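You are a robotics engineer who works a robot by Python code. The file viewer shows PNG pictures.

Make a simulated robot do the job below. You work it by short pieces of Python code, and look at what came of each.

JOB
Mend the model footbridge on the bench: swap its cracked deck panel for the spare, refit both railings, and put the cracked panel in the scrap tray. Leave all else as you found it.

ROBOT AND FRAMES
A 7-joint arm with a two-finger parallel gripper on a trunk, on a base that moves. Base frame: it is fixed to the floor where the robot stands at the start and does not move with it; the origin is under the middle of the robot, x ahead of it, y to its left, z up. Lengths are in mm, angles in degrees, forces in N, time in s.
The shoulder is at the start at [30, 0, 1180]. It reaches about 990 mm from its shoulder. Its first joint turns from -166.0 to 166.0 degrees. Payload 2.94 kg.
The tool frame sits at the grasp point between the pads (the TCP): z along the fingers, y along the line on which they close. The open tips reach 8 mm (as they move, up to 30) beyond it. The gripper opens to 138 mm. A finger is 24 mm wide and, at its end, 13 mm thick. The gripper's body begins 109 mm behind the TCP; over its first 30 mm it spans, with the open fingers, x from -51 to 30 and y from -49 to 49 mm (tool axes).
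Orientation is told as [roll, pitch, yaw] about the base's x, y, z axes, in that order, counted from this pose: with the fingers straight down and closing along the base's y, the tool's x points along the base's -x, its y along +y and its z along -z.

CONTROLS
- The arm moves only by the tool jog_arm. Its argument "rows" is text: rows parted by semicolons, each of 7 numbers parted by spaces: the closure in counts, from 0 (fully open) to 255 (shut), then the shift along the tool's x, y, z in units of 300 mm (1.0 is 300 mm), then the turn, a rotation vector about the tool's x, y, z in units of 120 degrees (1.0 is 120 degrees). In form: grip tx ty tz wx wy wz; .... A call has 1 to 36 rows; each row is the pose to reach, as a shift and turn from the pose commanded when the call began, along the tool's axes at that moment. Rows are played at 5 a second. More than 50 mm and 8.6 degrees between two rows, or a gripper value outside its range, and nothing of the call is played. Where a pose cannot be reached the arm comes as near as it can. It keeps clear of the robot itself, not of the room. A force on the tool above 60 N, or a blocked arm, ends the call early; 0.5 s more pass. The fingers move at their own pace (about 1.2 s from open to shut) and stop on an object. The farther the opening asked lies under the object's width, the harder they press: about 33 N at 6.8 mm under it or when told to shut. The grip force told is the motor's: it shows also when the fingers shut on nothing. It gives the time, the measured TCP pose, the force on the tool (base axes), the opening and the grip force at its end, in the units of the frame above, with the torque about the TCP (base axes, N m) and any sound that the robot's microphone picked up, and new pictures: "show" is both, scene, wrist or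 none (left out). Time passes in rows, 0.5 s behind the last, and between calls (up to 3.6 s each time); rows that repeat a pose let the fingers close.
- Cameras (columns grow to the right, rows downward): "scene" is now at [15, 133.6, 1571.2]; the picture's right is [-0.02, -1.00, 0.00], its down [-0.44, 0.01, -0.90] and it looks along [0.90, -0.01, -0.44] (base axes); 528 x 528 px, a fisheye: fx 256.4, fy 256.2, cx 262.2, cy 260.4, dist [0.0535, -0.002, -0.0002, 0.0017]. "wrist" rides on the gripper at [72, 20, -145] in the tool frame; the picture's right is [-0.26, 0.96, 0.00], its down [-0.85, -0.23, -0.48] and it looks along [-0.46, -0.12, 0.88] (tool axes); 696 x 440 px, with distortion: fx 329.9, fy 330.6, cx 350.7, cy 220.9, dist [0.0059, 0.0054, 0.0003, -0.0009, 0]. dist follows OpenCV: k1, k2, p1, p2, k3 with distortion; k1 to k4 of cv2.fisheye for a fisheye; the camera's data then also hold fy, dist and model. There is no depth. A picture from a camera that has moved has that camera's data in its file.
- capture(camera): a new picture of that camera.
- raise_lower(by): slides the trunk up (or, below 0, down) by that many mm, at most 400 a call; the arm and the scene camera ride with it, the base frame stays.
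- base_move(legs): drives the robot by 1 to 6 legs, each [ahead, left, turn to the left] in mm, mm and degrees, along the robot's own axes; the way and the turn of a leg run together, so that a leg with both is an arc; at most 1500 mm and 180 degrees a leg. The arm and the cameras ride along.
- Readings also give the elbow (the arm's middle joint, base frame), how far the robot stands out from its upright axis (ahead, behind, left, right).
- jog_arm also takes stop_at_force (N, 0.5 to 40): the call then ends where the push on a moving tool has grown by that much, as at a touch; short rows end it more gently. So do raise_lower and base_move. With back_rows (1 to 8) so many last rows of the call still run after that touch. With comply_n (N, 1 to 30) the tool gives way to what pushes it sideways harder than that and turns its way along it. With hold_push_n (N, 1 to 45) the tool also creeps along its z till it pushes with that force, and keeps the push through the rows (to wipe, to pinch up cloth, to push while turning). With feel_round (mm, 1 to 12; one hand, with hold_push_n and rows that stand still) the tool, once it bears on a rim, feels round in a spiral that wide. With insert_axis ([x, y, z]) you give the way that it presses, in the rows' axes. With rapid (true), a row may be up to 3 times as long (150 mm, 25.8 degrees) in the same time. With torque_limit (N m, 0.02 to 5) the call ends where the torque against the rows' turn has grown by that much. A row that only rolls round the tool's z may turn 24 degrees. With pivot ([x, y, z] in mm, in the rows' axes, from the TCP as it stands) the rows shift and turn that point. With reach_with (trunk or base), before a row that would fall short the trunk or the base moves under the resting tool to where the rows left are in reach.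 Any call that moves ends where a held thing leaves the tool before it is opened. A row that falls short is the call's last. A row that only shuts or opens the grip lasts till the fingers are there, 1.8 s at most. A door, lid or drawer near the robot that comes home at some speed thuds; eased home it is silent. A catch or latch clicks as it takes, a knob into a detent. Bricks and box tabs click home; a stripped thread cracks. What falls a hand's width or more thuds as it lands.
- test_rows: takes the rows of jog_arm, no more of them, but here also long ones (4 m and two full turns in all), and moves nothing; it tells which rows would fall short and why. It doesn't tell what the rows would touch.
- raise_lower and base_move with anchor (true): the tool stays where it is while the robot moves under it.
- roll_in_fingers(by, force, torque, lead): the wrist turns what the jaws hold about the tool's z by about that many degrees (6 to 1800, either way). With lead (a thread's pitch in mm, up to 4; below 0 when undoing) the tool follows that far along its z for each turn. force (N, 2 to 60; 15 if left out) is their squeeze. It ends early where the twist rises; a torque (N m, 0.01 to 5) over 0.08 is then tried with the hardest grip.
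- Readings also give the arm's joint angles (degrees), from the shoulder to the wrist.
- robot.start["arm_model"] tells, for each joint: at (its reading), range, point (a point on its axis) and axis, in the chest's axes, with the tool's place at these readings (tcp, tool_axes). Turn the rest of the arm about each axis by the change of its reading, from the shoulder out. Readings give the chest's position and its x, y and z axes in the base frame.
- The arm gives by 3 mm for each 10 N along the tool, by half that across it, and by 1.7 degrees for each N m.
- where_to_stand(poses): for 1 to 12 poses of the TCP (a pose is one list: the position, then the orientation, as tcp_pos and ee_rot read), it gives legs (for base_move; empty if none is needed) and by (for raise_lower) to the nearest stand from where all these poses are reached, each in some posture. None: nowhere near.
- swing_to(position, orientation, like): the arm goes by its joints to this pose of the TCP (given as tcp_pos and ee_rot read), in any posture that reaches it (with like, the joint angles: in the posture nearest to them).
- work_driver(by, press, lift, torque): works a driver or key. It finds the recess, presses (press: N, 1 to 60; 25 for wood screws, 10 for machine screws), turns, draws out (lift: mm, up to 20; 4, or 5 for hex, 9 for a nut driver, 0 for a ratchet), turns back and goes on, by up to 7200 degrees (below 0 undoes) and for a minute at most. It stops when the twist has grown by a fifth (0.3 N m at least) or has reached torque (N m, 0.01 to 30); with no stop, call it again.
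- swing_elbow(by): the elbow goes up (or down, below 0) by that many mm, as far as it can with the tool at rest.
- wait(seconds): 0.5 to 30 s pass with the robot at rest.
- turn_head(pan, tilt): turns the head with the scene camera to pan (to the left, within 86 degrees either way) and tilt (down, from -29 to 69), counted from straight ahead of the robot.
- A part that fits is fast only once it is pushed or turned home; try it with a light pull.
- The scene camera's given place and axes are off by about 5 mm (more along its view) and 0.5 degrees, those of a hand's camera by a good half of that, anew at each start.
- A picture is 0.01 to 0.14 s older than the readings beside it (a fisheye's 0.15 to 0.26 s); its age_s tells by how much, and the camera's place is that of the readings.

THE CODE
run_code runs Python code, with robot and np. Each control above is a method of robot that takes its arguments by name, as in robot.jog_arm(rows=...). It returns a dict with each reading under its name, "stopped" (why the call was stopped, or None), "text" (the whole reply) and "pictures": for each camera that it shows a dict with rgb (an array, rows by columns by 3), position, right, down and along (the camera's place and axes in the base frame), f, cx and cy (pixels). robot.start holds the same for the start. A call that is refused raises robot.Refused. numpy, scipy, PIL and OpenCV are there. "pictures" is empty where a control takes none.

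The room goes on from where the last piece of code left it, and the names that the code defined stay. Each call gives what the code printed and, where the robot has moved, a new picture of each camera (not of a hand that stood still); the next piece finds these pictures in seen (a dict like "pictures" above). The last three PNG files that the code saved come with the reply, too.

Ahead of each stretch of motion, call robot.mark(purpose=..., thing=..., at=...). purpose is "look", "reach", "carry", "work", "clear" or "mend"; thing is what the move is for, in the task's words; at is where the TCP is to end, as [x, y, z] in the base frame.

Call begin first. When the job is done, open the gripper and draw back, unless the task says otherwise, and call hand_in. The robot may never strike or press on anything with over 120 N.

Request:
begin()

```text
The code runs in /workdir/runs/start0.
time: 0.0
tcp_pos: [373.2, -217.9, 1058.4]
ee_rot: [-0.2, 0.0, 0.1]
ft_force: [0.7, -0.3, -0.1]
moment: [0.0, 0.05, -0.02]
gripper_width: 138.0
grip_force: 0.1
joint angles: [25.2, 12.9, -8.2, 116.1, 2.3, 51.1, -34.6]
elbow: [130.4, -54.7, 1524.8]
trunk travel left (down, up): [-400.0, 54.0]
robot x, y, heading: [-0.3, -1.6, -0.1]
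stands out: [426.0, 283.0, 283.0, 312.0]
chest position: [-0.1, 0.6, 1179.9]
chest axes: [[1.0, 0.0, 0.0], [0.0, 1.0, 0.0], [0.0, 0.0, 1.0]]
head pan, tilt: [-0.9, 26.0]
at 0 s; pictures: scene, wrist
```

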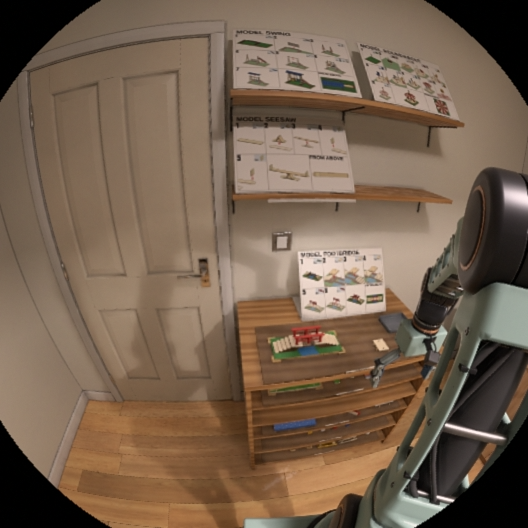

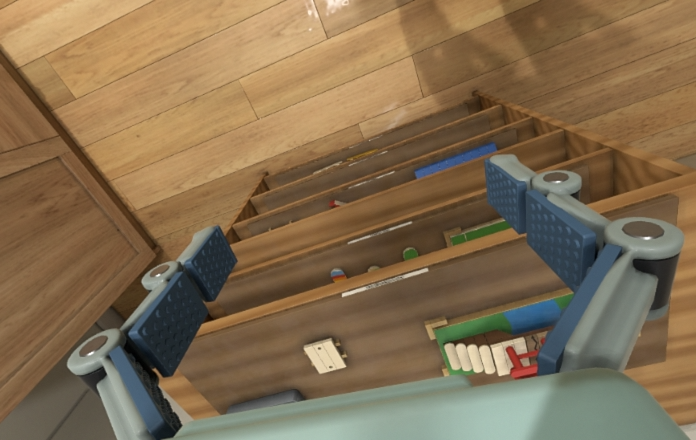

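```python
import cv2, json
from PIL import Image
print({k:(v if k!='pictures' else None) for k,v in robot.start.items()})
for k,v in robot.start['pictures'].items():
    print(k,{a:(b if a!='rgb' else b.shape) for a,b in v.items()})
im=robot.start['pictures']['scene']['rgb']
c=im[230:400,230:450]
Image.fromarray(c).resize((1100,850),Image.BICUBIC).save('a.png')
```

```text
{'stopped': None, 'text': 'time: 0.0\ntcp_pos: [373.2, -217.9, 1058.4]\nee_rot: [-0.2, 0.0, 0.1]\nft_force: [0.7, -0.3, -0.1]\nmoment: [0.0, 0.05, -0.02]\ngripper_width: 138.0\ngrip_force: 0.1\njoint angles: [25.2, 12.9, -8.2, 116.1, 2.3, 51.1, -34.6]\nelbow: [130.4, -54.7, 1524.8]\ntrunk travel left (down, up): [-400.0, 54.0]\nrobot x, y, heading: [-0.3, -1.6, -0.1]\nstands out: [426.0, 283.0, 283.0, 312.0]\nchest position: [-0.1, 0.6, 1179.9]\nchest axes: [[1.0, 0.0, 0.0], [0.0, 1.0, 0.0], [0.0, 0.0, 1.0]]\nhead pan, tilt: [-0.9, 26.0]', 'time': 0.0, 'tcp_pos': [373.2, -217.9, 1058.4], 'ee_rot': [-0.2, 0.0, 0.1], 'ft_force': [0.7, -0.3, -0.1], 'moment': [0.0, 0.05, -0.02], 'gripper_width': 138.0, 'grip_force': 0.1, 'joint angles': [25.2, 12.9, -8.2, 116.1, 2.3, 51.1, -34.6], 'elbow': [130.4, -54.7, 1524.8], 'trunk travel left (down, up)': [-400.0, 54.0], 'robot x, y, heading': [-0.3, -1.6, -0.1], 'stands out': [426.0, 283.0, 283.0, 312.0], 'chest position': [-0.1, 0.6, 1179.9], 'chest axes': [[1.0, 0.0, 0.0], [0.0, 1.0, 0.0], [0.0, 0.0, 1.0]], 'head pan, tilt': [-0.9, 26.0], 'pictures': None, 'arm_model': {'at': [25.17, 12.89, -8.19, 116.12, 2.31, 51.13, -34.6], 'range': [[-164.0, 164.0], [-84.0, 118.0], [-147.0, 147.0], [2.0, 147.0], [-164.0, 164.0], [-115.0, 115.0], [-172.0, 172.0]], 'point': [[30.0, 0.0, -140.0], [30.0, 0.0, 0.0], [51.8, -10.3, 105.3], [130.5, -52.6, 343.4], [220.7, -113.2, 299.7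], [373.2, -218.5, 150.4], [373.2, -218.5, 80.4]], 'axis': [[0.0, 0.0, -1.0], [0.4254, 0.905, 0.0], [0.2019, -0.0949, 0.9748], [0.5466, 0.8368, -0.0318], [0.6407, -0.4424, -0.6275], [0.5679, 0.8231, -0.0004], [-0.0002, -0.0003, -1.0]], 'slides': [False, False, False, False, False, False, False], 'tcp': [373.1, -218.6, -121.6], 'tool_axes': [[-1.0, 0.0001, 0.0002], [0.0001, 1.0, -0.0003], [-0.0002, -0.0003, -1.0]]}}
scene {'position': array([  15. ,  133.6, 1571.2]), 'right': array([-0.0153, -0.9999,  0.    ]), 'down': array([-0.439 ,  0.0067, -0.8985]), 'along': array([ 0.8984, -0.0138, -0.439 ]), 'f': 256.4, 'cx': 262.2, 'cy': 260.4, 'fy': 256.2, 'dist': array([ 0.0535, -0.002 , -0.0002,  0.0017]), 'model': 'fisheye', 'age_s': 0.228, 'rgb': (528, 528, 3)}
wrist {'position': array([ 299.8, -198. , 1203.3]), 'right': array([ 2.634e-01,  9.647e-01, -6.000e-04]), 'down': array([ 0.8485, -0.2314,  0.4758]), 'along': array([ 0.4589, -0.1259, -0.8795]), 'f': 329.9, 'cx': 350.7, 'cy': 220.9, 'fy': 330.6, 'dist': array([ 0.0059,  0.0054,  0.0003, -0.0009,  0.    ]), 'model': 'radial', 'age_s': 0.031, 'rgb': (440, 696, 3)}
at 0 s; pictures: a.png
```

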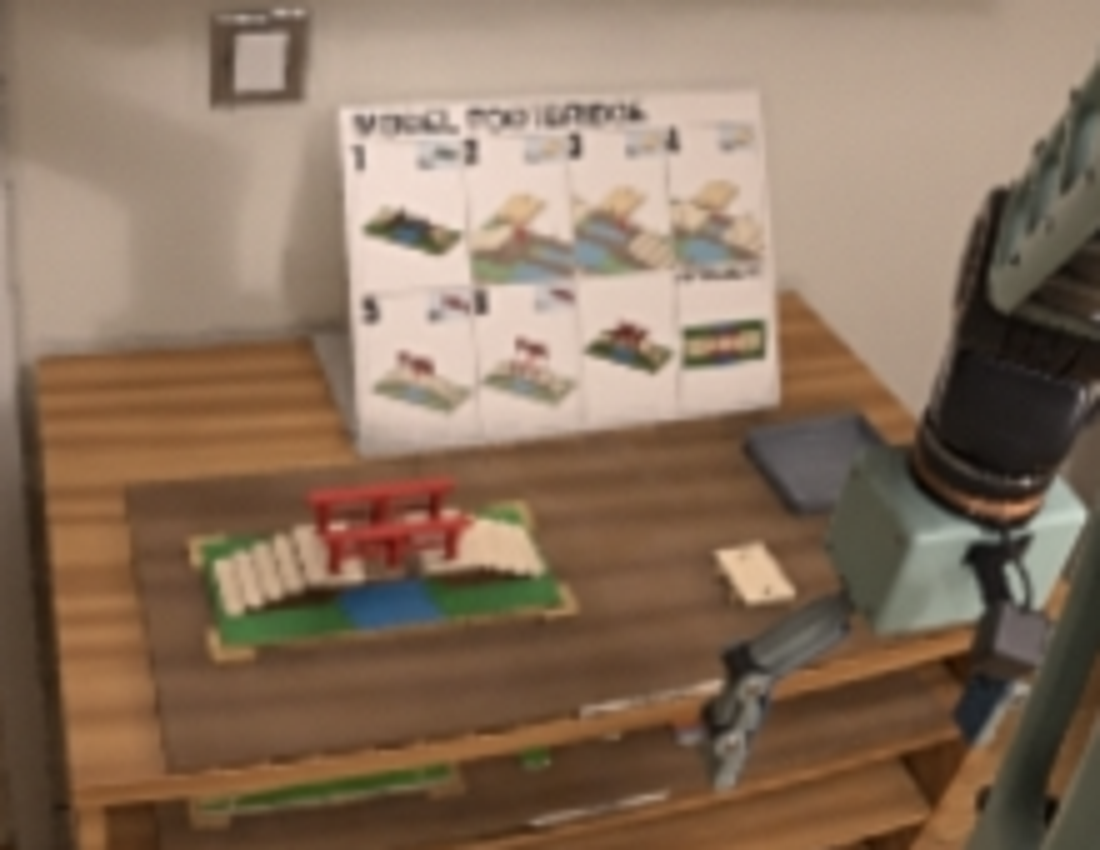

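```python
from scipy.spatial.transform import Rotation as Rot
def ray(p,u,v):
    K=np.array([[p['f'],0,p['cx']],[0,p.get('fy',p['f']),p['cy']],[0,0,1.]])
    pt=np.array([[[u,v]]],float)
    if p['model']=='fisheye':
        n=cv2.fisheye.undistortPoints(pt,K,np.array(p['dist'],float))[0,0]
    else:
        n=cv2.undistortPoints(pt,K,np.array(p['dist'],float))[0,0]
    d=n[0]*np.array(p['right'])+n[1]*np.array(p['down'])+np.array(p['along'])
    return np.array(p['position'],float),d/np.linalg.norm(d)
def proj(p,P):
    P=np.atleast_2d(np.array(P,float))-np.array(p['position'])
    C=np.stack([P@np.array(p['right']),P@np.array(p['down']),P@np.array(p['along'])],1)
    K=np.array([[p['f'],0,p['cx']],[0,p.get('fy',p['f']),p['cy']],[0,0,1.]])
    if p['model']=='fisheye':
        o,_=cv2.fisheye.projectPoints(C[None],np.zeros(3),np.zeros(3),K,np.array(p['dist'],float))
    else:
        o,_=cv2.projectPoints(C,np.zeros(3),np.zeros(3),K,np.array(p['dist'],float))
    return o.reshape(-1,2)
def tri(obs):
    A=np.zeros((3,3));b=np.zeros(3);R=[]
    for p,u,v in obs:
        o,d=ray(p,u,v);M=np.eye(3)-np.outer(d,d);A+=M;b+=M@o;R.append((o,M))
    X=np.linalg.solve(A,b)
    return X,[round(float(np.linalg.norm(M@(X-o))),2) for o,M in R]
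def onz(p,u,v,z):
    o,d=ray(p,u,v);return o+d*(z-o[2])/d[2]
def crop(p,x0,y0,x1,y1,s,name,grid=20,marks=None):
    im=p['rgb'] if isinstance(p,dict) else p
    c=cv2.resize(np.ascontiguousarray(im[y0:y1,x0:x1]),None,fx=s,fy=s,interpolation=cv2.INTER_CUBIC)
    if grid:
        for x in range((x0//grid+1)*grid,x1,grid):
            X=int((x-x0+.5)*s);cv2.line(c,(X,0),(X,8),(255,255,0),1);cv2.putText(c,str(x),(X-12,20),0,.4,(255,255,0),1)
        for y in range((y0//grid+1)*grid,y1,grid):
            Y=int((y-y0+.5)*s);cv2.line(c,(0,Y),(8,Y),(255,255,0),1);cv2.putText(c,str(y),(10,Y+4),0,.4,(255,255,0),1)
    if marks is not None:
        for u,v in marks:
            cv2.circle(c,(int((u-x0+.5)*s),int((v-y0+.5)*s)),3,(0,255,255),1)
    Image.fromarray(c).save(name)
np.set_printoptions(precision=2,suppress=True)
S0=robot.start['pictures']['scene'];W0=robot.start['pictures']['wrist']
print(tri([(S0,380.5,344.5),(W0,325,355)]))
print(tri([(S0,345,351),(W0,427,323)]))
crop(W0,200,220,696,440,2.4,'a.png')
crop(S0,220,20,470,210,5,'b.png')
```

```text
(array([ 691.75, -346.04,  862.18]), [2.51, 2.51])
(array([ 667.1 , -186.9 ,  865.63]), [4.97, 4.97])
at 0 s; pictures: a.png, b.png
```

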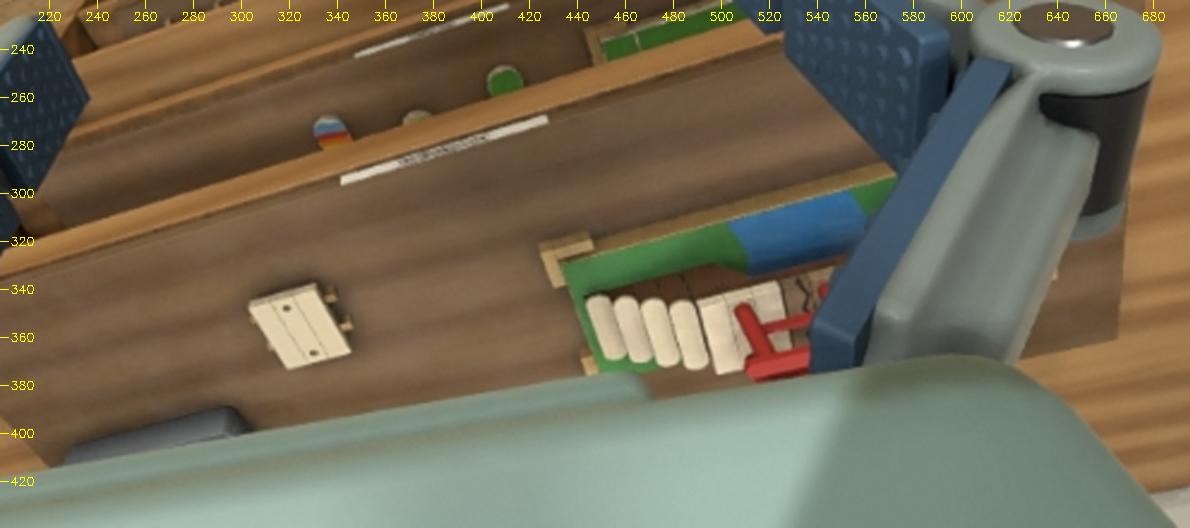

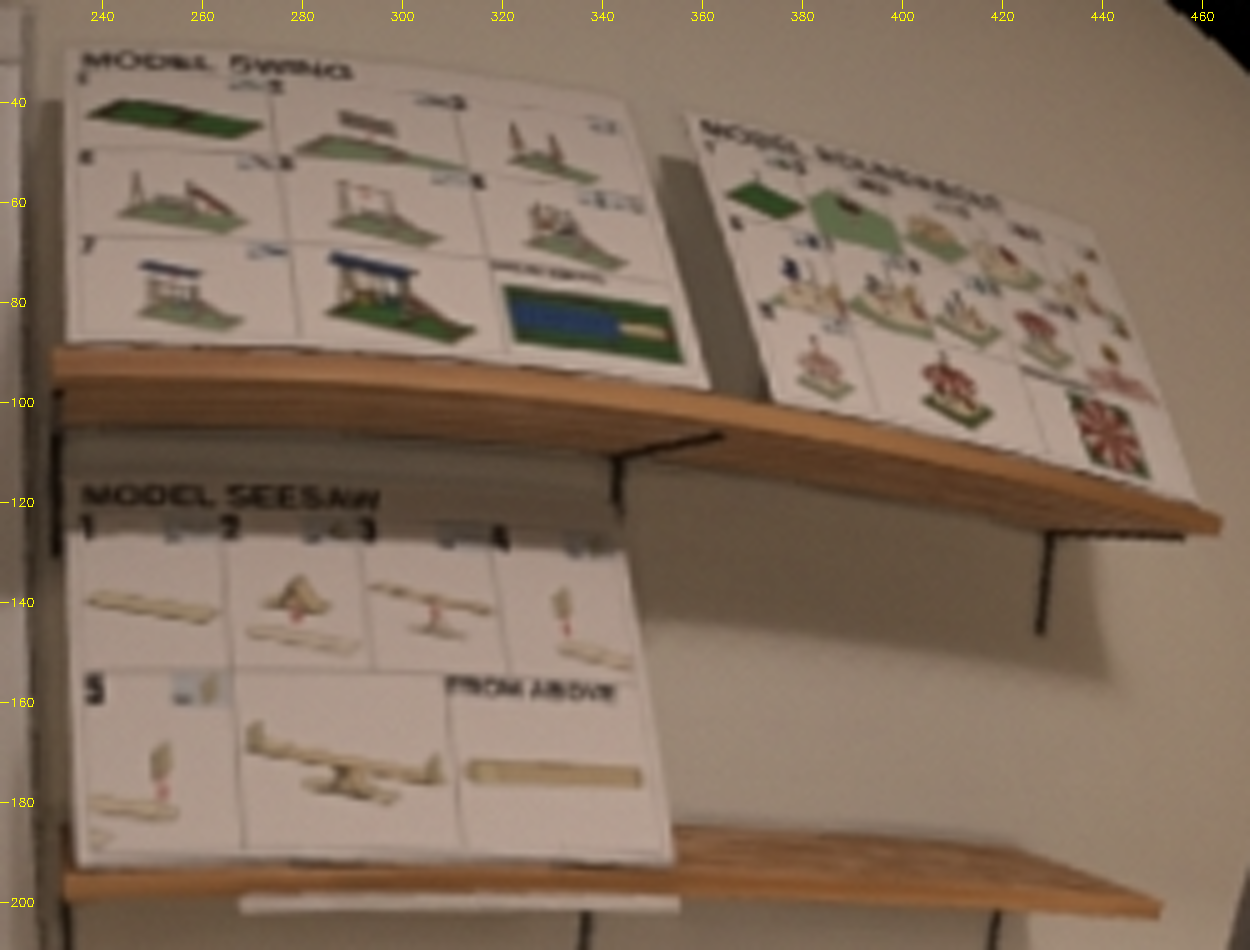

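```python
def cs(X,Y): return 230+X/5-.5,230+Y/5-.5
z=852
for n,(X,Y) in dict(bench_fl=(76,800),bench_bl=(36,358),bench_br=(795,290),edge=(800,680),base_fl=(222,645),base_fr=(566,602),base_br=(524,505),base_bl=(198,541),sheet_l=(360,455),sheet_r=(778,405),tray1=(745,440),tray2=(858,412),tray3=(800,515),spare=(752,573)).items():
    print(n,onz(S0,*cs(X,Y),z))
for zz in (1000,1050,1100): print(onz(S0,*cs(340,106),zz),onz(S0,*cs(760,90),zz))
# average several scene captures
ims=[robot.capture(camera='scene')['pictures']['scene']['rgb'].astype(float) for i in range(8)]
av=np.mean(ims,0).astype(np.uint8)
crop(av,290,240,395,325,11,'a.png',grid=0)
crop(av,260,315,355,370,12,'b.png',grid=10)
```

```text
bench_fl [527.43 182.82 852.  ]
bench_bl [1038.02  241.77  852.  ]
bench_br [1131.21 -588.64  852.  ]
edge [ 590.35 -347.82  852.  ]
base_fl [665.85  80.66 852.  ]
base_fr [ 693.29 -188.1   852.  ]
base_br [ 808.97 -182.4   852.  ]
base_bl [779.07  94.15 852.  ]
sheet_l [883.83 -52.   852.  ]
sheet_r [ 926.76 -473.44  852.  ]
tray1 [ 877.64 -416.7   852.  ]
tray2 [ 906.8  -554.27  852.  ]
tray3 [ 770.58 -426.36  852.  ]
spare [ 707.26 -353.51  852.  ]
[1303.34  -81.61 1000.  ] [1351.55 -612.   1000.  ]
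[1190.57  -62.77 1050.  ] [1234.55 -546.73 1050.  ]
[1077.79  -43.93 1100.  ] [1117.56 -481.47 1100.  ]
at 0 s; pictures: a.png, b.png
```

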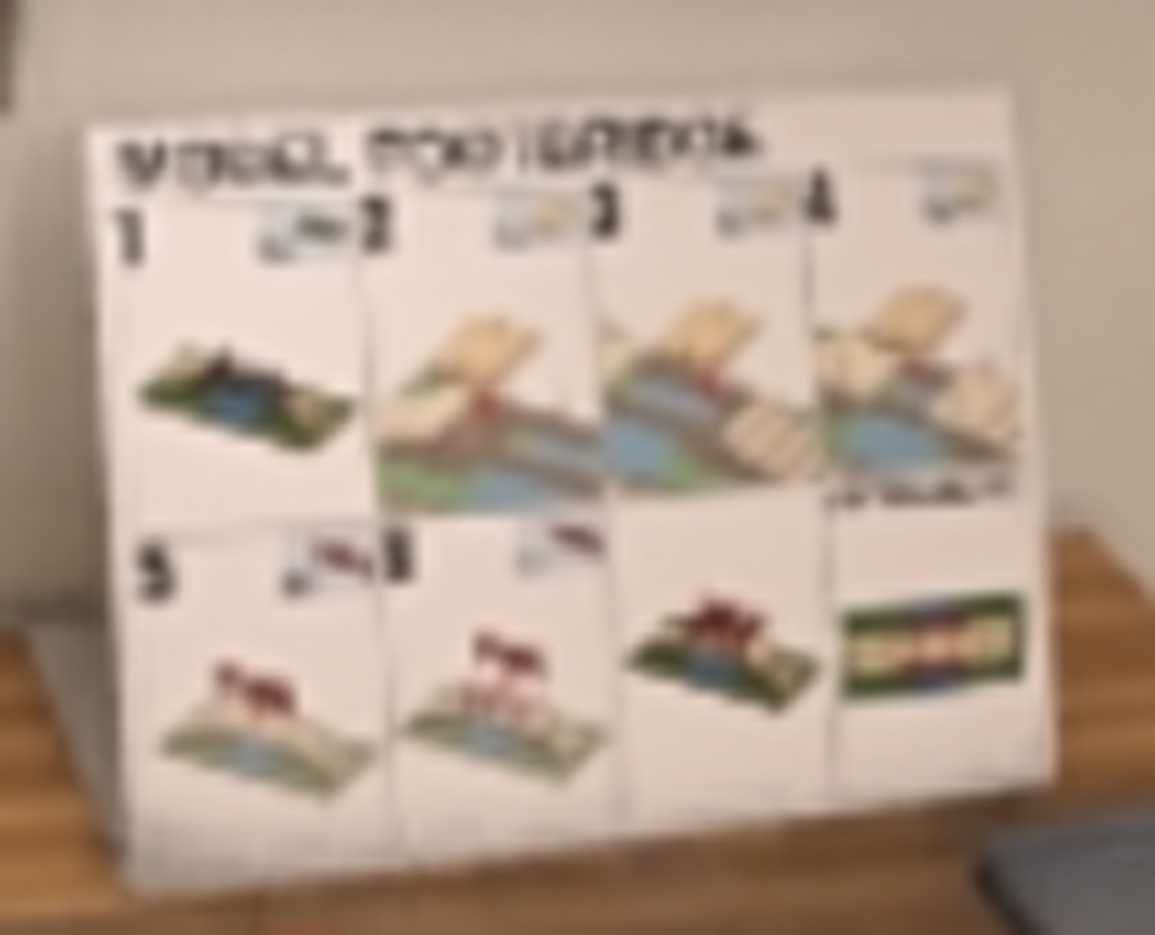

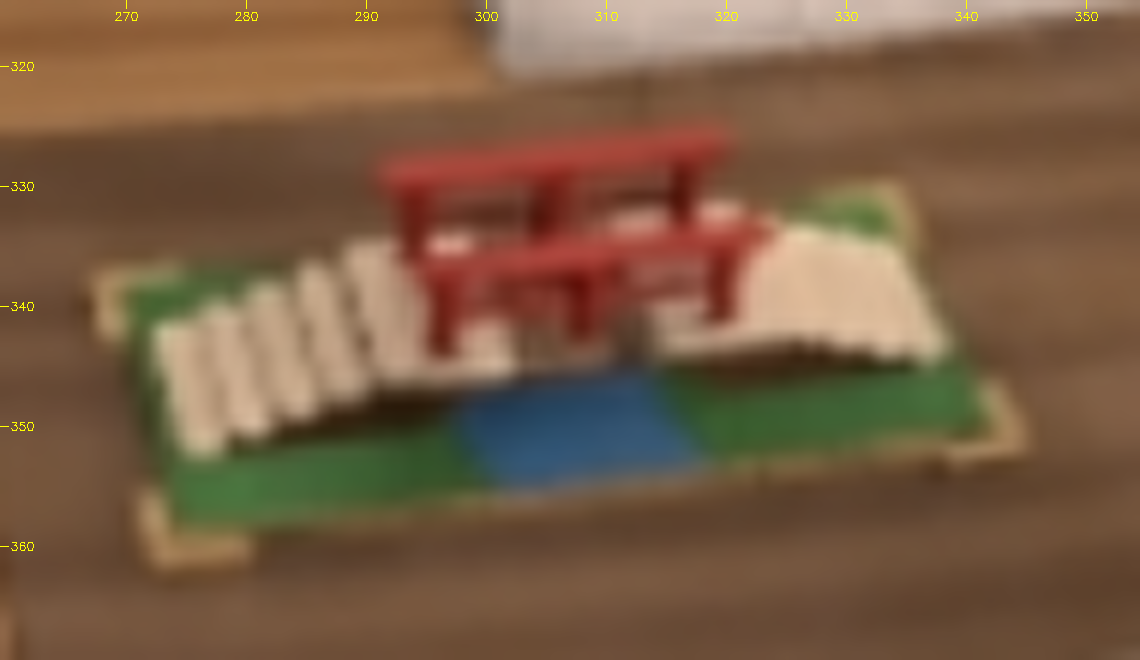

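```python
for uv in [(160,255),(0,50),(100,175),(265,175),(477,93),(75,350)]:
    print(uv,onz(W0,*uv,0),onz(W0,*uv,400),onz(W0,*uv,750))
for uv in [(252,468),(385,442),(500,420),(520,400),(490,470)]:
    print(uv,onz(S0,*uv,0),onz(S0,*uv,750))
crop(S0,380,280,528,528,4,'a.png')
crop(W0,0,0,300,440,2,'b.png')
print(robot.where_to_stand(poses=[[735,-50,890,0,0,6],[735,-50,890,0,0,96],[700,-350,860,0,0,96],[840,-490,880,0,0,96]])['text'])
```

```text
(160, 255) [  871.37 -1219.59     0.  ] [ 681.37 -880.    400.  ] [ 515.12 -582.85  750.  ]
(0, 50) [   35.39 -1286.48     0.  ] [ 123.28 -924.65  400.  ] [ 200.19 -608.05  750.  ]
(100, 175) [  481.95 -1244.59     0.  ] [ 421.4  -896.69  400.  ] [ 368.42 -592.27  750.  ]
(265, 175) [ 647.09 -635.98    0.  ] [ 531.64 -490.39  400.  ] [ 430.63 -362.99  750.  ]
(477, 93) [562.01 178.32   0.  ] [474.85  53.23 400.  ] [398.58 -56.23 750.  ]
(75, 350) [ 1284.56 -1950.43     0.  ] [  957.2  -1367.89   400.  ] [ 670.77 -858.17  750.  ]
(252, 468) [555.96 182.91   0.  ] [297.74 159.37 750.  ]
(385, 442) [ 638.65 -641.49    0.  ] [ 340.96 -271.51  750.  ]
(500, 420) [  543.55 -1613.64     0.  ] [ 291.25 -779.61  750.  ]
(520, 400) [  632.7  -1954.92     0.  ] [ 337.85 -957.98  750.  ]
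(490, 470) [  237.52 -1286.68     0.  ] [ 131.3  -608.72  750.  ]
legs: [[300.0, -375.0, 0.0]]
by: 0.0
at 0 s; pictures: scene, wrist, a.png, b.png
```

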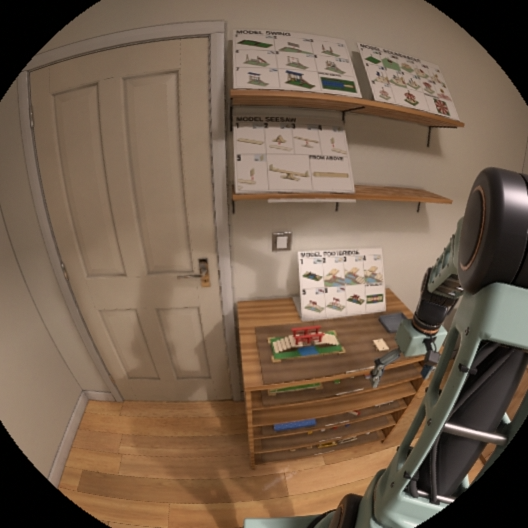

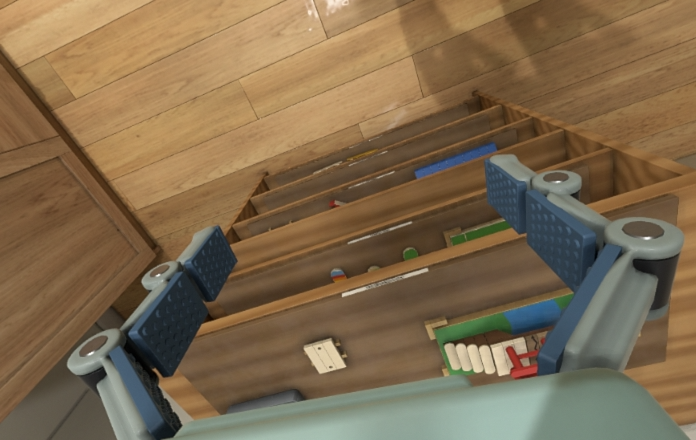

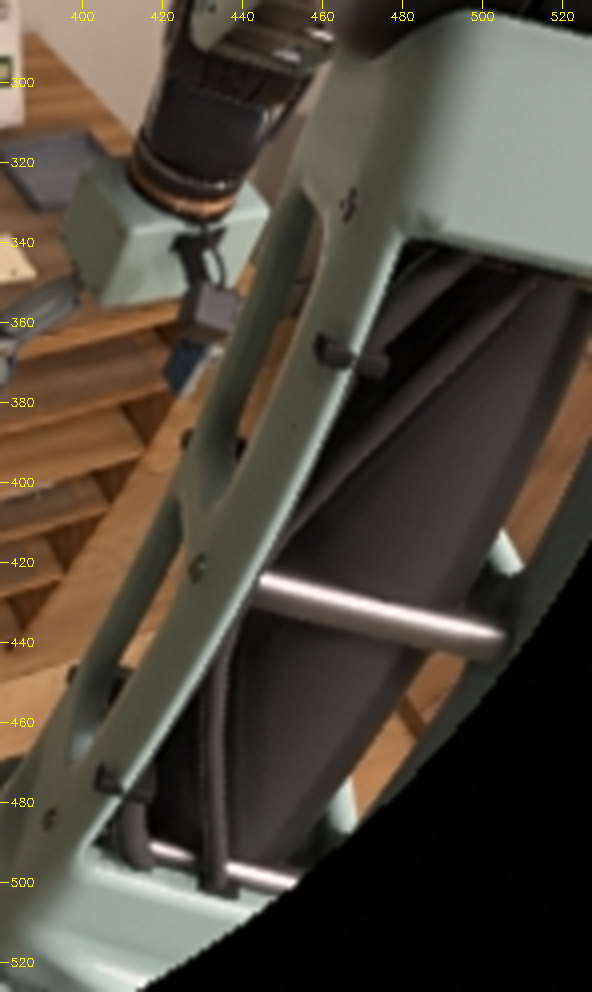

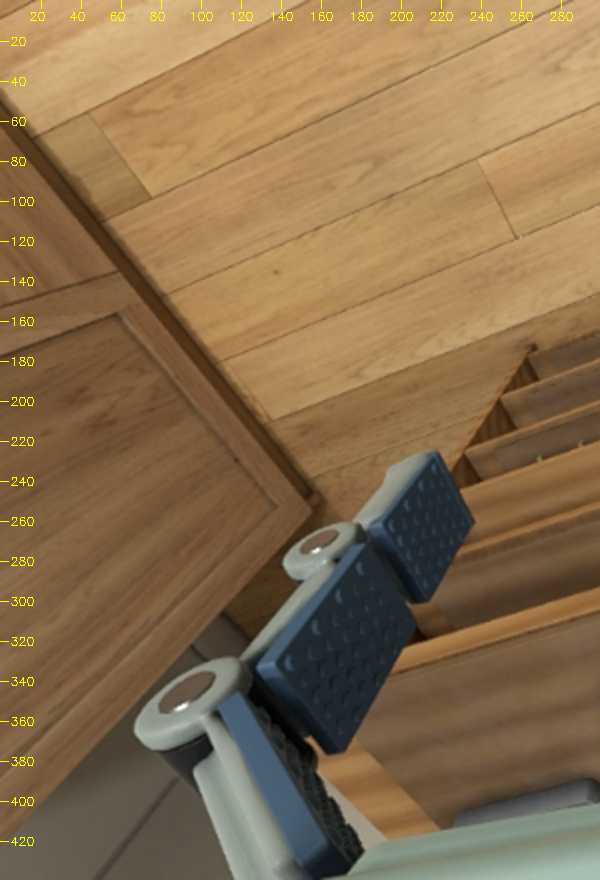

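```python
robot.mark(purpose='reach',thing='model footbridge',at=[625,-365,1058])
r=robot.base_move(legs=[[220,-198,5.8]])
print(r['text'])
S1=robot.capture(camera='scene')['pictures']['scene'];W1=robot.capture(camera='wrist')['pictures']['wrist']
crop(S1,130,230,400,440,4.5,'a.png')
```

```text
time: 2.4
tcp_pos: [622.1, -364.9, 1058.3]
ee_rot: [-0.1, 0.0, 5.5]
ft_force: [0.1, -0.2, -0.4]
moment: [-0.01, -0.04, -0.01]
gripper_width: 138.0
grip_force: 0.0
joint angles: [25.2, 12.9, -8.2, 116.1, 2.3, 51.2, -34.6]
elbow: [364.9, -220.6, 1522.2]
trunk travel left (down, up): [-400.0, 54.0]
robot x, y, heading: [228.1, -183.8, 5.4]
stands out: [425.0, 283.0, 283.0, 311.0]
chest position: [231.0, -183.3, 1179.5]
chest axes: [[0.9953, 0.0966, 0.0003], [-0.0966, 0.9953, -0.0003], [-0.0004, 0.0002, 1.0]]
head pan, tilt: [-0.9, 26.0]
at 2 s; pictures: scene, wrist, a.png
```

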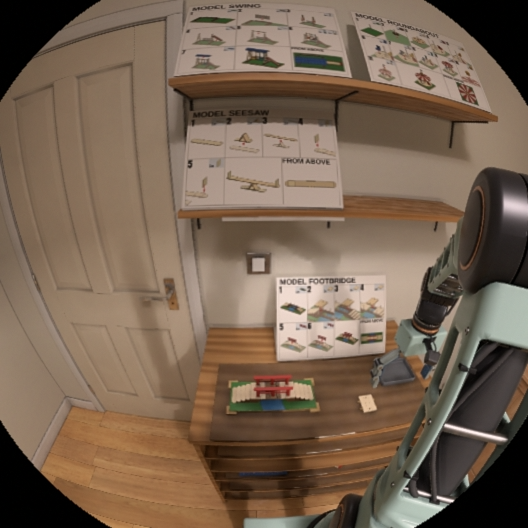

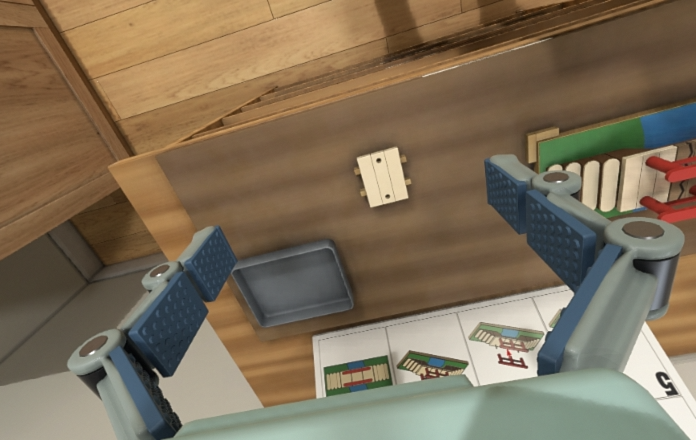

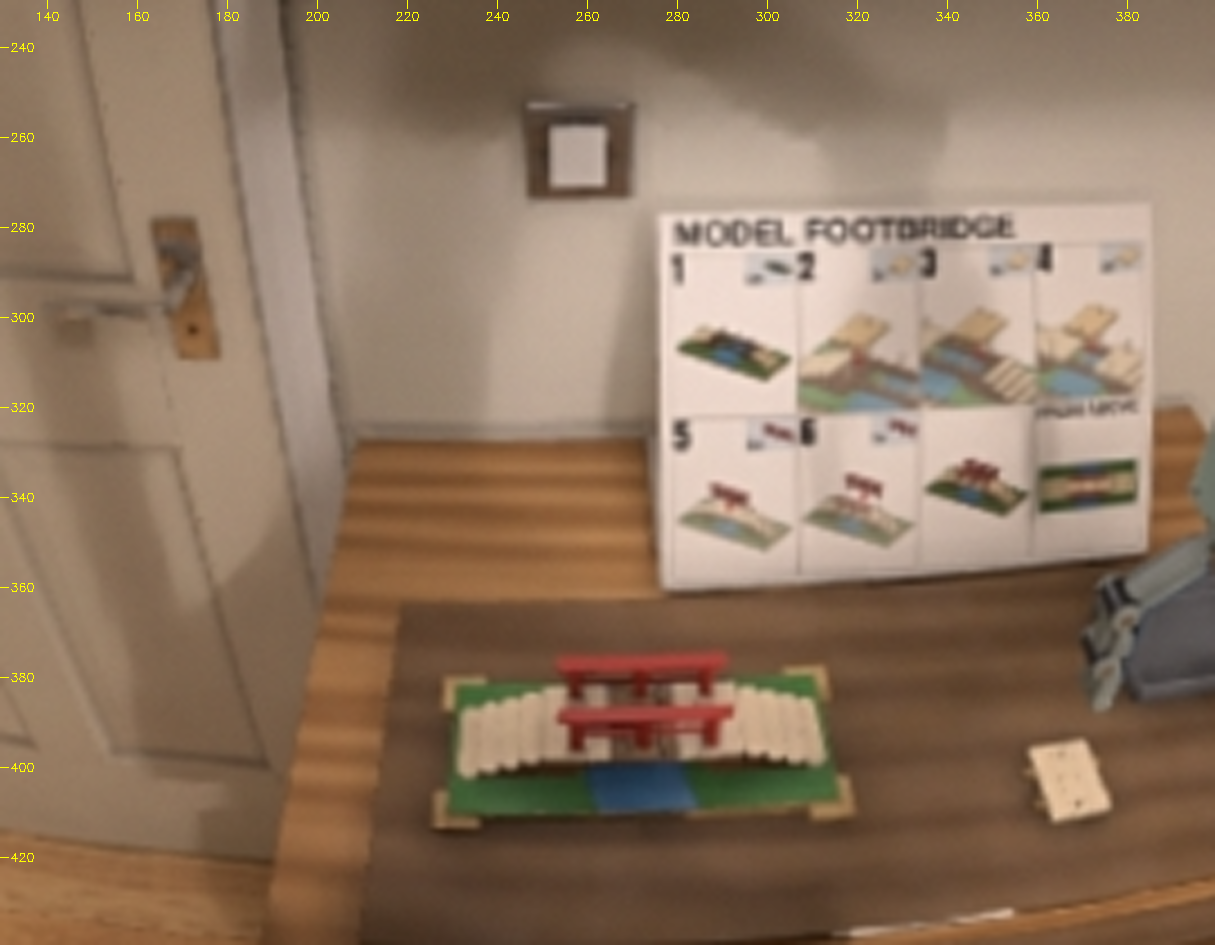

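```python
def avg(cam,n=6):
    ps=[robot.capture(camera=cam)['pictures'][cam] for i in range(n)]
    p=dict(ps[-1]);p['rgb']=np.mean([q['rgb'].astype(float) for q in ps],0).round().astype(np.uint8);return p
W1=avg('wrist');S1=avg('scene')
crop(W1,340,135,430,220,10,'a.png',grid=10)
crop(W1,520,90,696,240,6,'b.png',grid=10)
crop(W1,310,290,600,410,4,'c.png',grid=20)
```

```text
at 2 s; pictures: a.png, b.png, c.png
```

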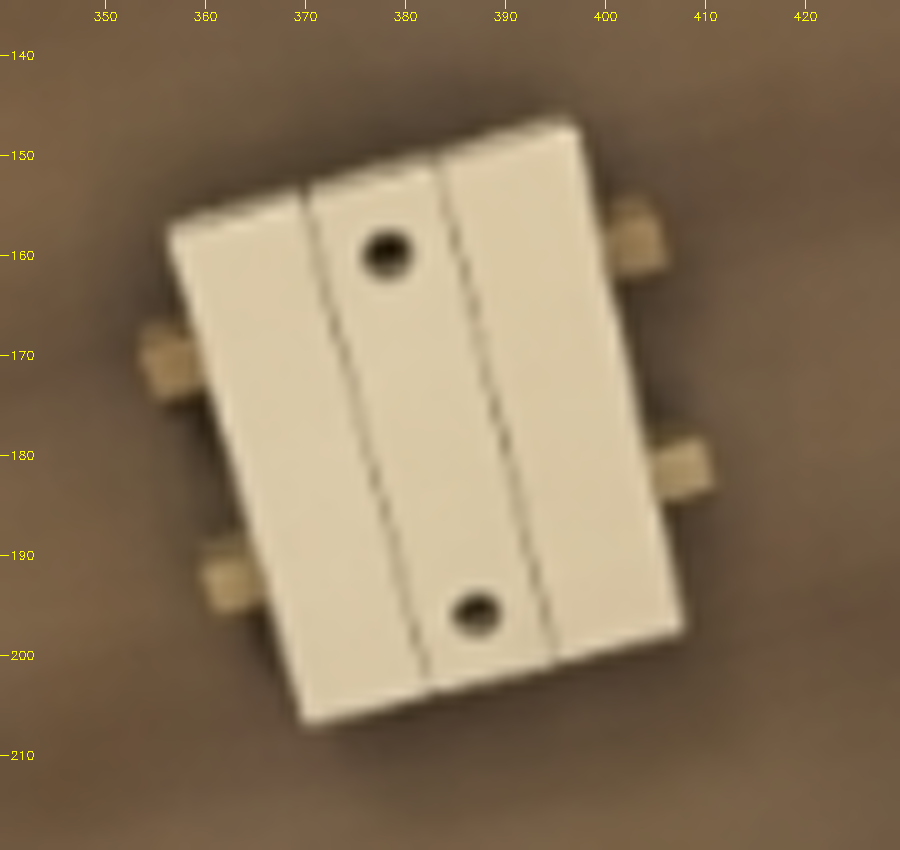

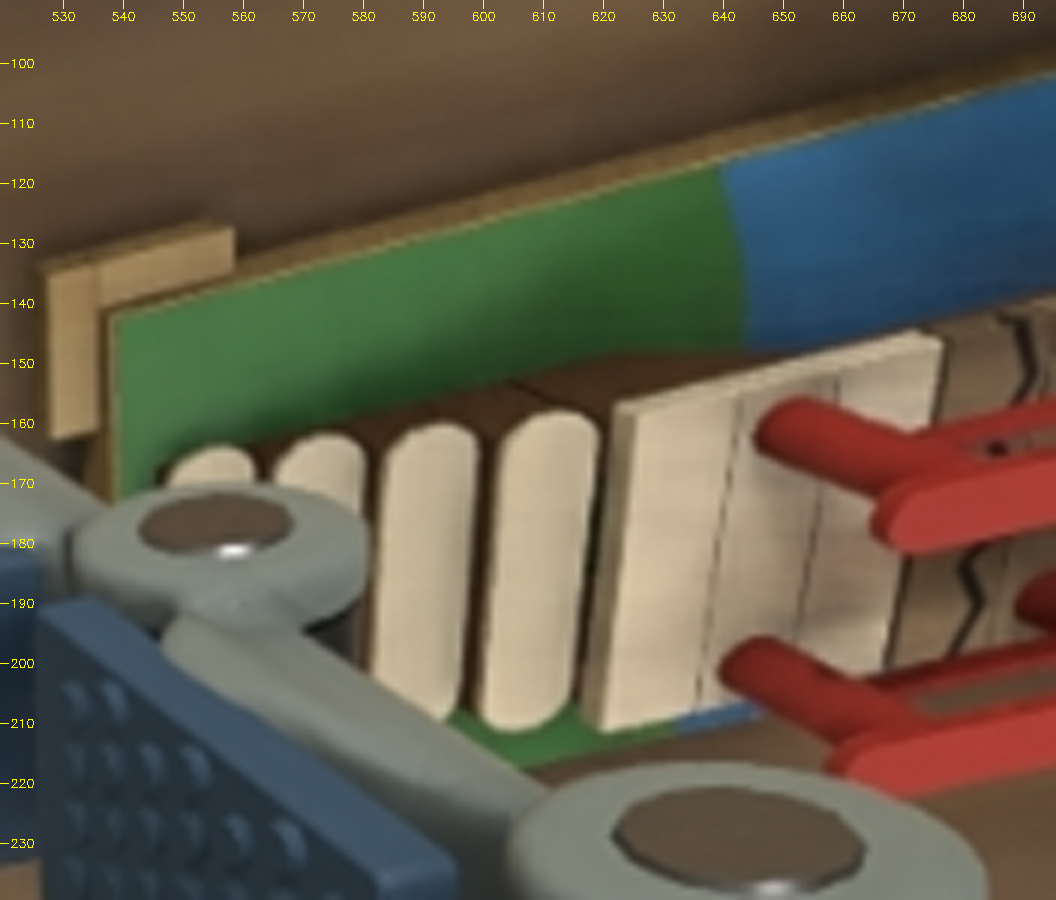

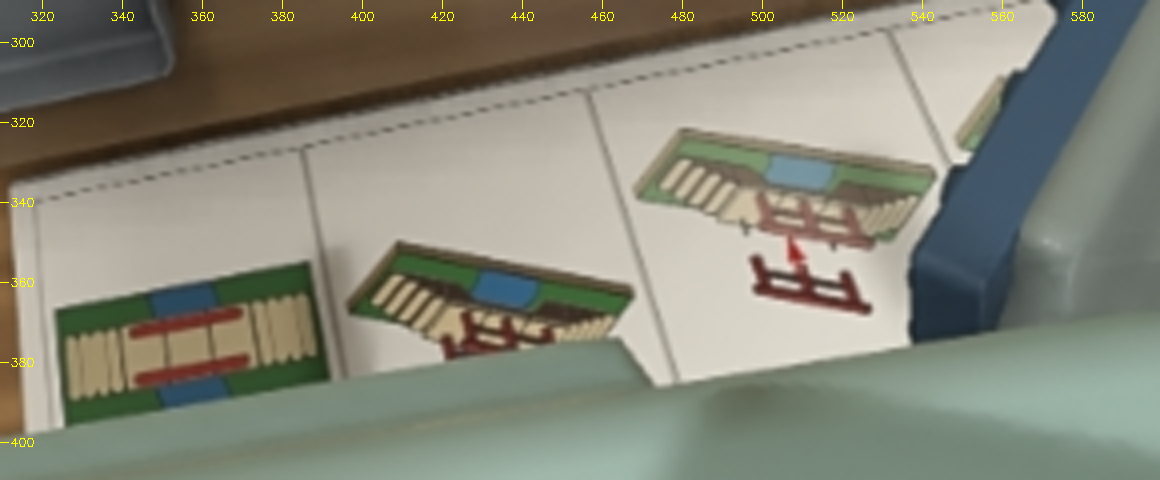

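```python
h1,e=tri([(W1,378.2,160),(W0,319,348)]);print(h1,e)
h2,e=tri([(W1,387.1,195.9),(W0,330.4,366.6)]);print(h2,e,np.linalg.norm(h1-h2))
for a,b in [((356.3,158.3),(303.5,345.8)),((397.3,147.5),(331,338.5)),((407.8,197.5),(345.8,366.3)),((370,207),(319.8,373.3))]:
    print(tri([(W1,*a),(W0,*b)]))
print('deck corner',tri([(W1,625,159),(W0,491,345)]),tri([(W1,676,146.5),(W0,523.5,337.5)]),tri([(W1,620,211),(W0,499,375)]))
print('base corner',tri([(W1,539,142),(W0,434,329.5)]))
print('rail end',tri([(W1,668,177),(W0,512,376)]))
print(W1['position'],W0['position'])
crop(S1,220,365,325,420,11,'a.png',grid=10)
crop(S1,275,280,390,360,10,'b.png',grid=0)
crop(W0,420,310,560,390,8,'c.png',grid=10)
```

```text
[ 660.26 -342.87  873.13] [0.89, 0.89]
[ 702.06 -338.52  873.53] [0.86, 0.86] 42.02806587823109
(array([ 656.3 , -365.45,  867.43]), [1.17, 1.17])
(array([ 651.53, -322.  ,  868.76]), [1.41, 1.41])
(array([ 707.9 , -316.32,  873.25]), [0.89, 0.89])
(array([ 712.69, -358.74,  872.96]), [0.64, 0.64])
deck corner (array([ 691.72, -110.25,  895.32]), [1.45, 1.45]) (array([685.98, -69.03, 897.57]), [1.66, 1.66]) (array([ 746.97, -105.99,  900.5 ]), [0.45, 0.45])
base corner (array([ 670.55, -178.47,  869.99]), [0.43, 0.43])
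rail end (array([ 695.95, -103.01,  938.27]), [0.41, 0.41])
[ 549.6 -351.8 1204.5] [ 299.8 -198.  1203.3]
at 2 s; pictures: a.png, b.png, c.png
```

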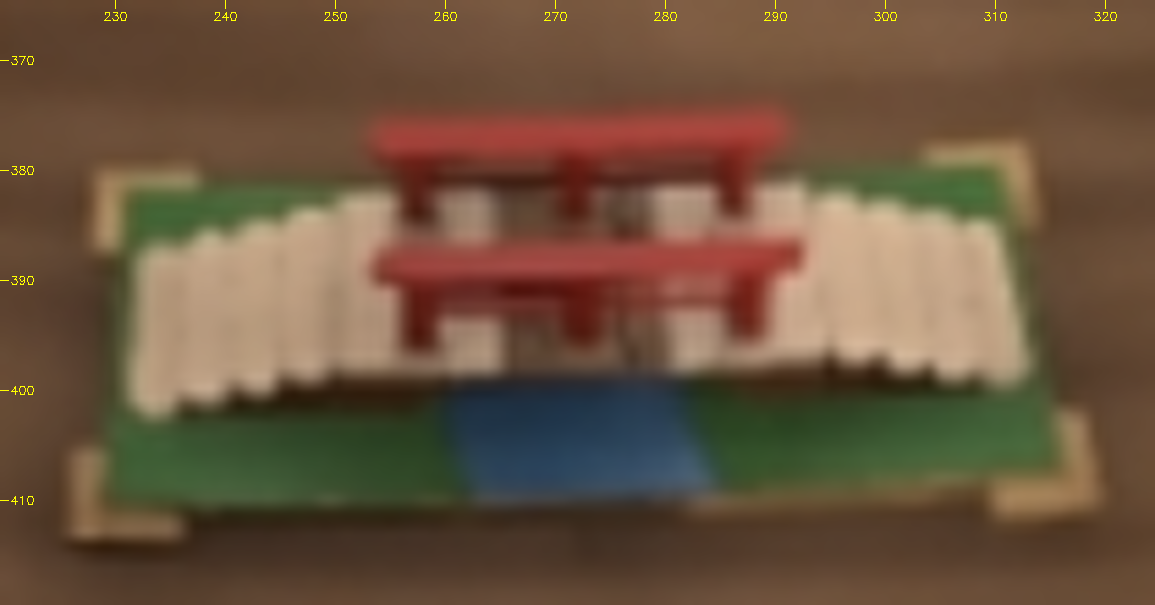

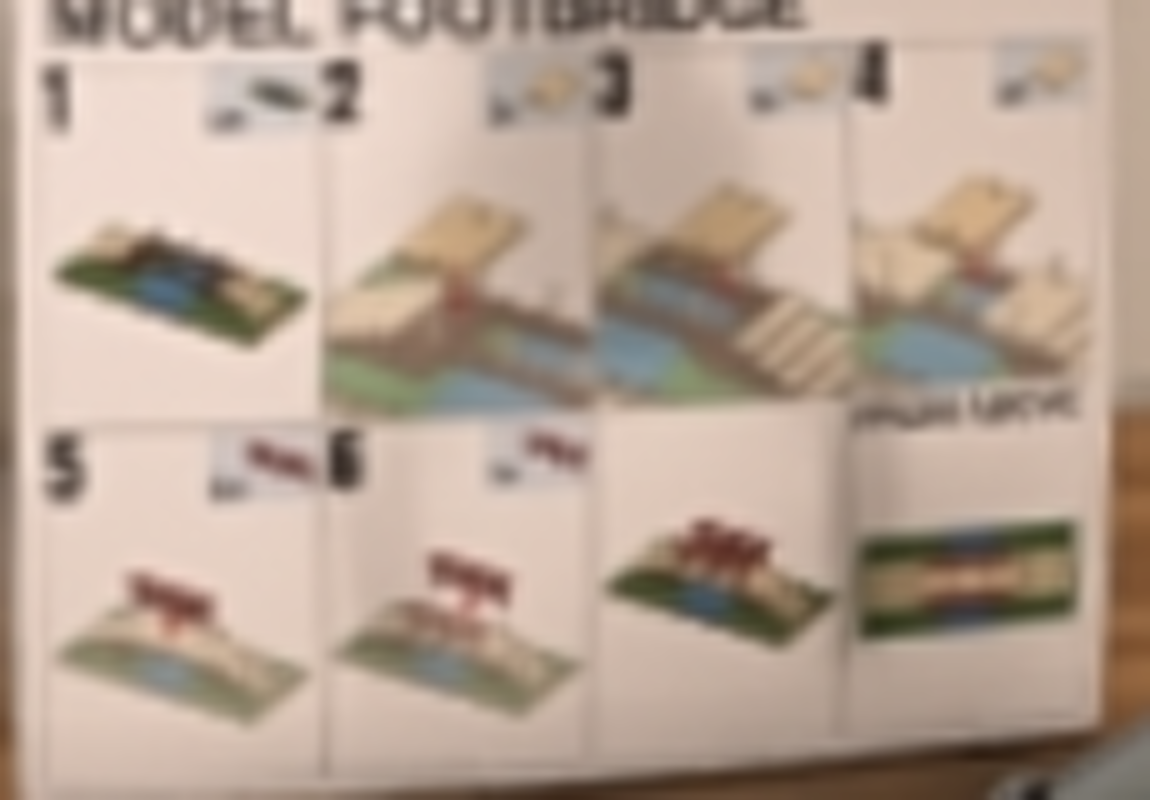

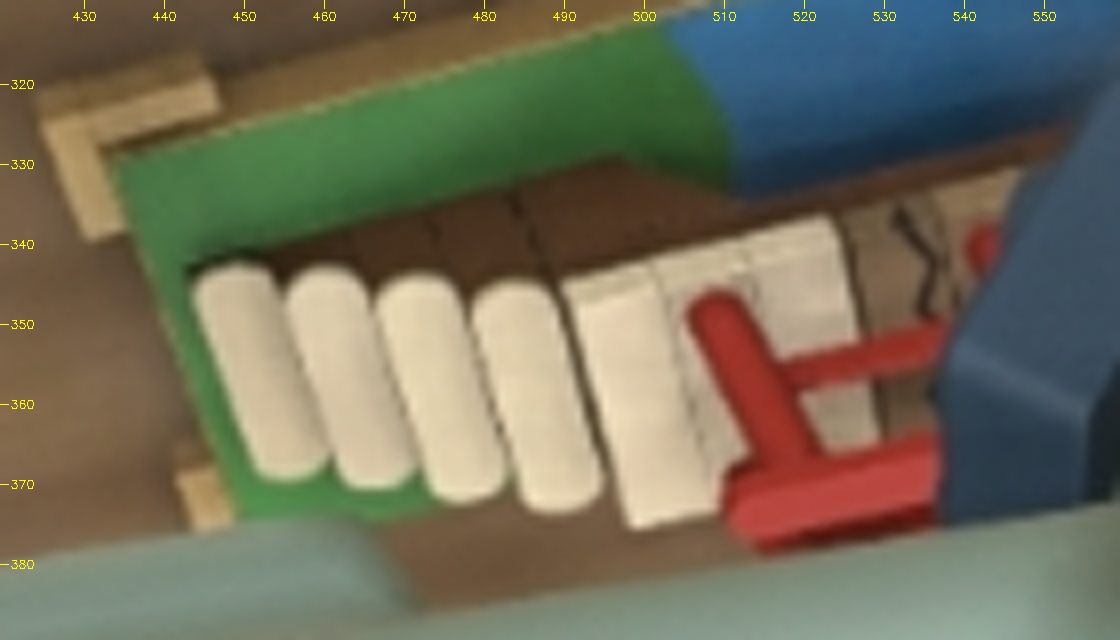

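```python
R0=np.diag([-1.,1,-1])
def RM(rpy): return Rot.from_euler('xyz',rpy,degrees=True).as_matrix()@R0
def RPY(R): return Rot.from_matrix(R@R0.T).as_euler('xyz',degrees=True)
last=r
LOG=[]
def cur(): return np.array(last['tcp_pos'],float),RM(last['ee_rot'])
def cnt(w): return float(np.clip(255*(1-w/138.),0,255))
G=0.
def mkrows(poses,grips,ref=None):
    p0,Rc=ref if ref is not None else cur()
    out=[]
    for (p,R),g in zip(poses,grips):
        t=Rc.T@(np.array(p)-p0)/300.
        w=Rot.from_matrix(Rc.T@R).as_rotvec(degrees=True)/120.
        out.append(' '.join(['%d'%round(g)]+['%.5f'%x for x in list(t)+list(w)]))
    return '; '.join(out)
def path(wps,step=40,astep=7.5,blend=0,n=None,ref=None):
    # wps: list of (pos,rpy); eased rows along the polyline, corners rounded by blend mm
    p0,Rc=ref if ref is not None else cur()
    P=[p0]+[np.array(w[0],float) for w in wps];Rs=[Rc]+[RM(w[1]) for w in wps]
    D=[];
    for i in range(len(wps)):
        rv=Rot.from_matrix(Rs[i].T@Rs[i+1]).as_rotvec()
        L=max(np.linalg.norm(P[i+1]-P[i]),np.degrees(np.linalg.norm(rv))*step/astep,1e-3)
        m=max(2,int(L*2))
        for s in np.arange(m)/m:
            Rr=Rs[i]@Rot.from_rotvec(rv*s).as_matrix()
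            D.append(np.r_[P[i]+(P[i+1]-P[i])*s,Rot.from_matrix(Rc.T@Rr).as_rotvec()])
    D.append(np.r_[P[-1],Rot.from_matrix(Rc.T@Rs[-1]).as_rotvec()]);D=np.array(D)
    if blend:
        E=D.copy();k=int(blend*2)
        for i in range(len(D)):
            h=min(k,i,len(D)-1-i);E[i]=D[i-h:i+h+1].mean(0)
        D=E
    d=np.maximum(np.linalg.norm(np.diff(D[:,:3],axis=0),axis=1)/step,np.degrees(np.linalg.norm(np.diff(D[:,3:],axis=0),axis=1))/astep)
    s=np.r_[0,np.cumsum(d)];T=s[-1]
    if n is None: n=max(1,int(np.ceil(T+1))) if T>1 else max(1,int(np.ceil(T*2)))
    v=np.ones(n)
    if n>2: v[0]=v[-1]=.5
    u=np.cumsum(v)/v.sum()*T
    Q=np.stack([np.interp(u,s,D[:,j]) for j in range(6)],1)
    return [(q[:3],Rc@Rot.from_rotvec(q[3:]).as_matrix()) for q in Q]
def brief(r):
    print({k:r.get(k) for k in ('time','stopped','tcp_pos','ee_rot','ft_force','moment','gripper_width','grip_force')})
    known=('time','tcp_pos','ee_rot','ft_force','moment','gripper_width','grip_force','elbow','trunk travel','robot x','stands out','chest','head pan')
    for l in r['text'].split('\n'):
        if not l.startswith(known): print('  ',l)
def jog(poses,g=None,ref=None,**kw):
    global last,G
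    if g is None: g=G
    gs=list(g) if hasattr(g,'__len__') else [g]*len(poses)
    r=robot.jog_arm(rows=mkrows(poses,gs,ref),**kw);G=gs[-1];last=r;LOG.append(r);brief(r);return r
def go(wps,g=None,step=40,blend=0,n=None,**kw):
    return jog(path(wps,step=step,blend=blend,n=n),g,**kw)
def shot(cam='wrist',n=5):
    p=avg(cam,n);p['tcp']=np.array(last['tcp_pos']);p['rot']=np.array(last['ee_rot']);p['w']=last['gripper_width'];return p
W1['tcp']=np.array(r['tcp_pos']);W1['rot']=np.array(r['ee_rot'])
W0['tcp']=np.array(robot.start['tcp_pos']);W0['rot']=np.array(robot.start['ee_rot'])
print(robot.test_rows(rows=mkrows(path([([670,-135,1020],[0,0,45]),([691,-48,950],[0,0,95.8])]),[0]*40))['text'])
robot.mark(purpose='reach',thing='near railing',at=[668,-135,1020])
go([([668,-135,1020],[0,0,45])])
WA=shot()
crop(WA,280,130,620,380,3.4,'a.png')
```

```text
every row is in reach
{'time': 4.3, 'stopped': None, 'tcp_pos': [670.0, -135.7, 1020.0], 'ee_rot': [0.1, 0.0, 44.9], 'ft_force': [-0.3, -0.2, -0.2], 'moment': [0.01, -0.04, 0.03], 'gripper_width': 138.0, 'grip_force': 0.0}
   joint angles: [5.8, 17.3, 7.5, 117.4, -3.0, 45.6, -36.0]
   joints allow a turn about the tool's z of: [270.0, -190.0]
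at 4 s; pictures: scene, wrist, a.png
```

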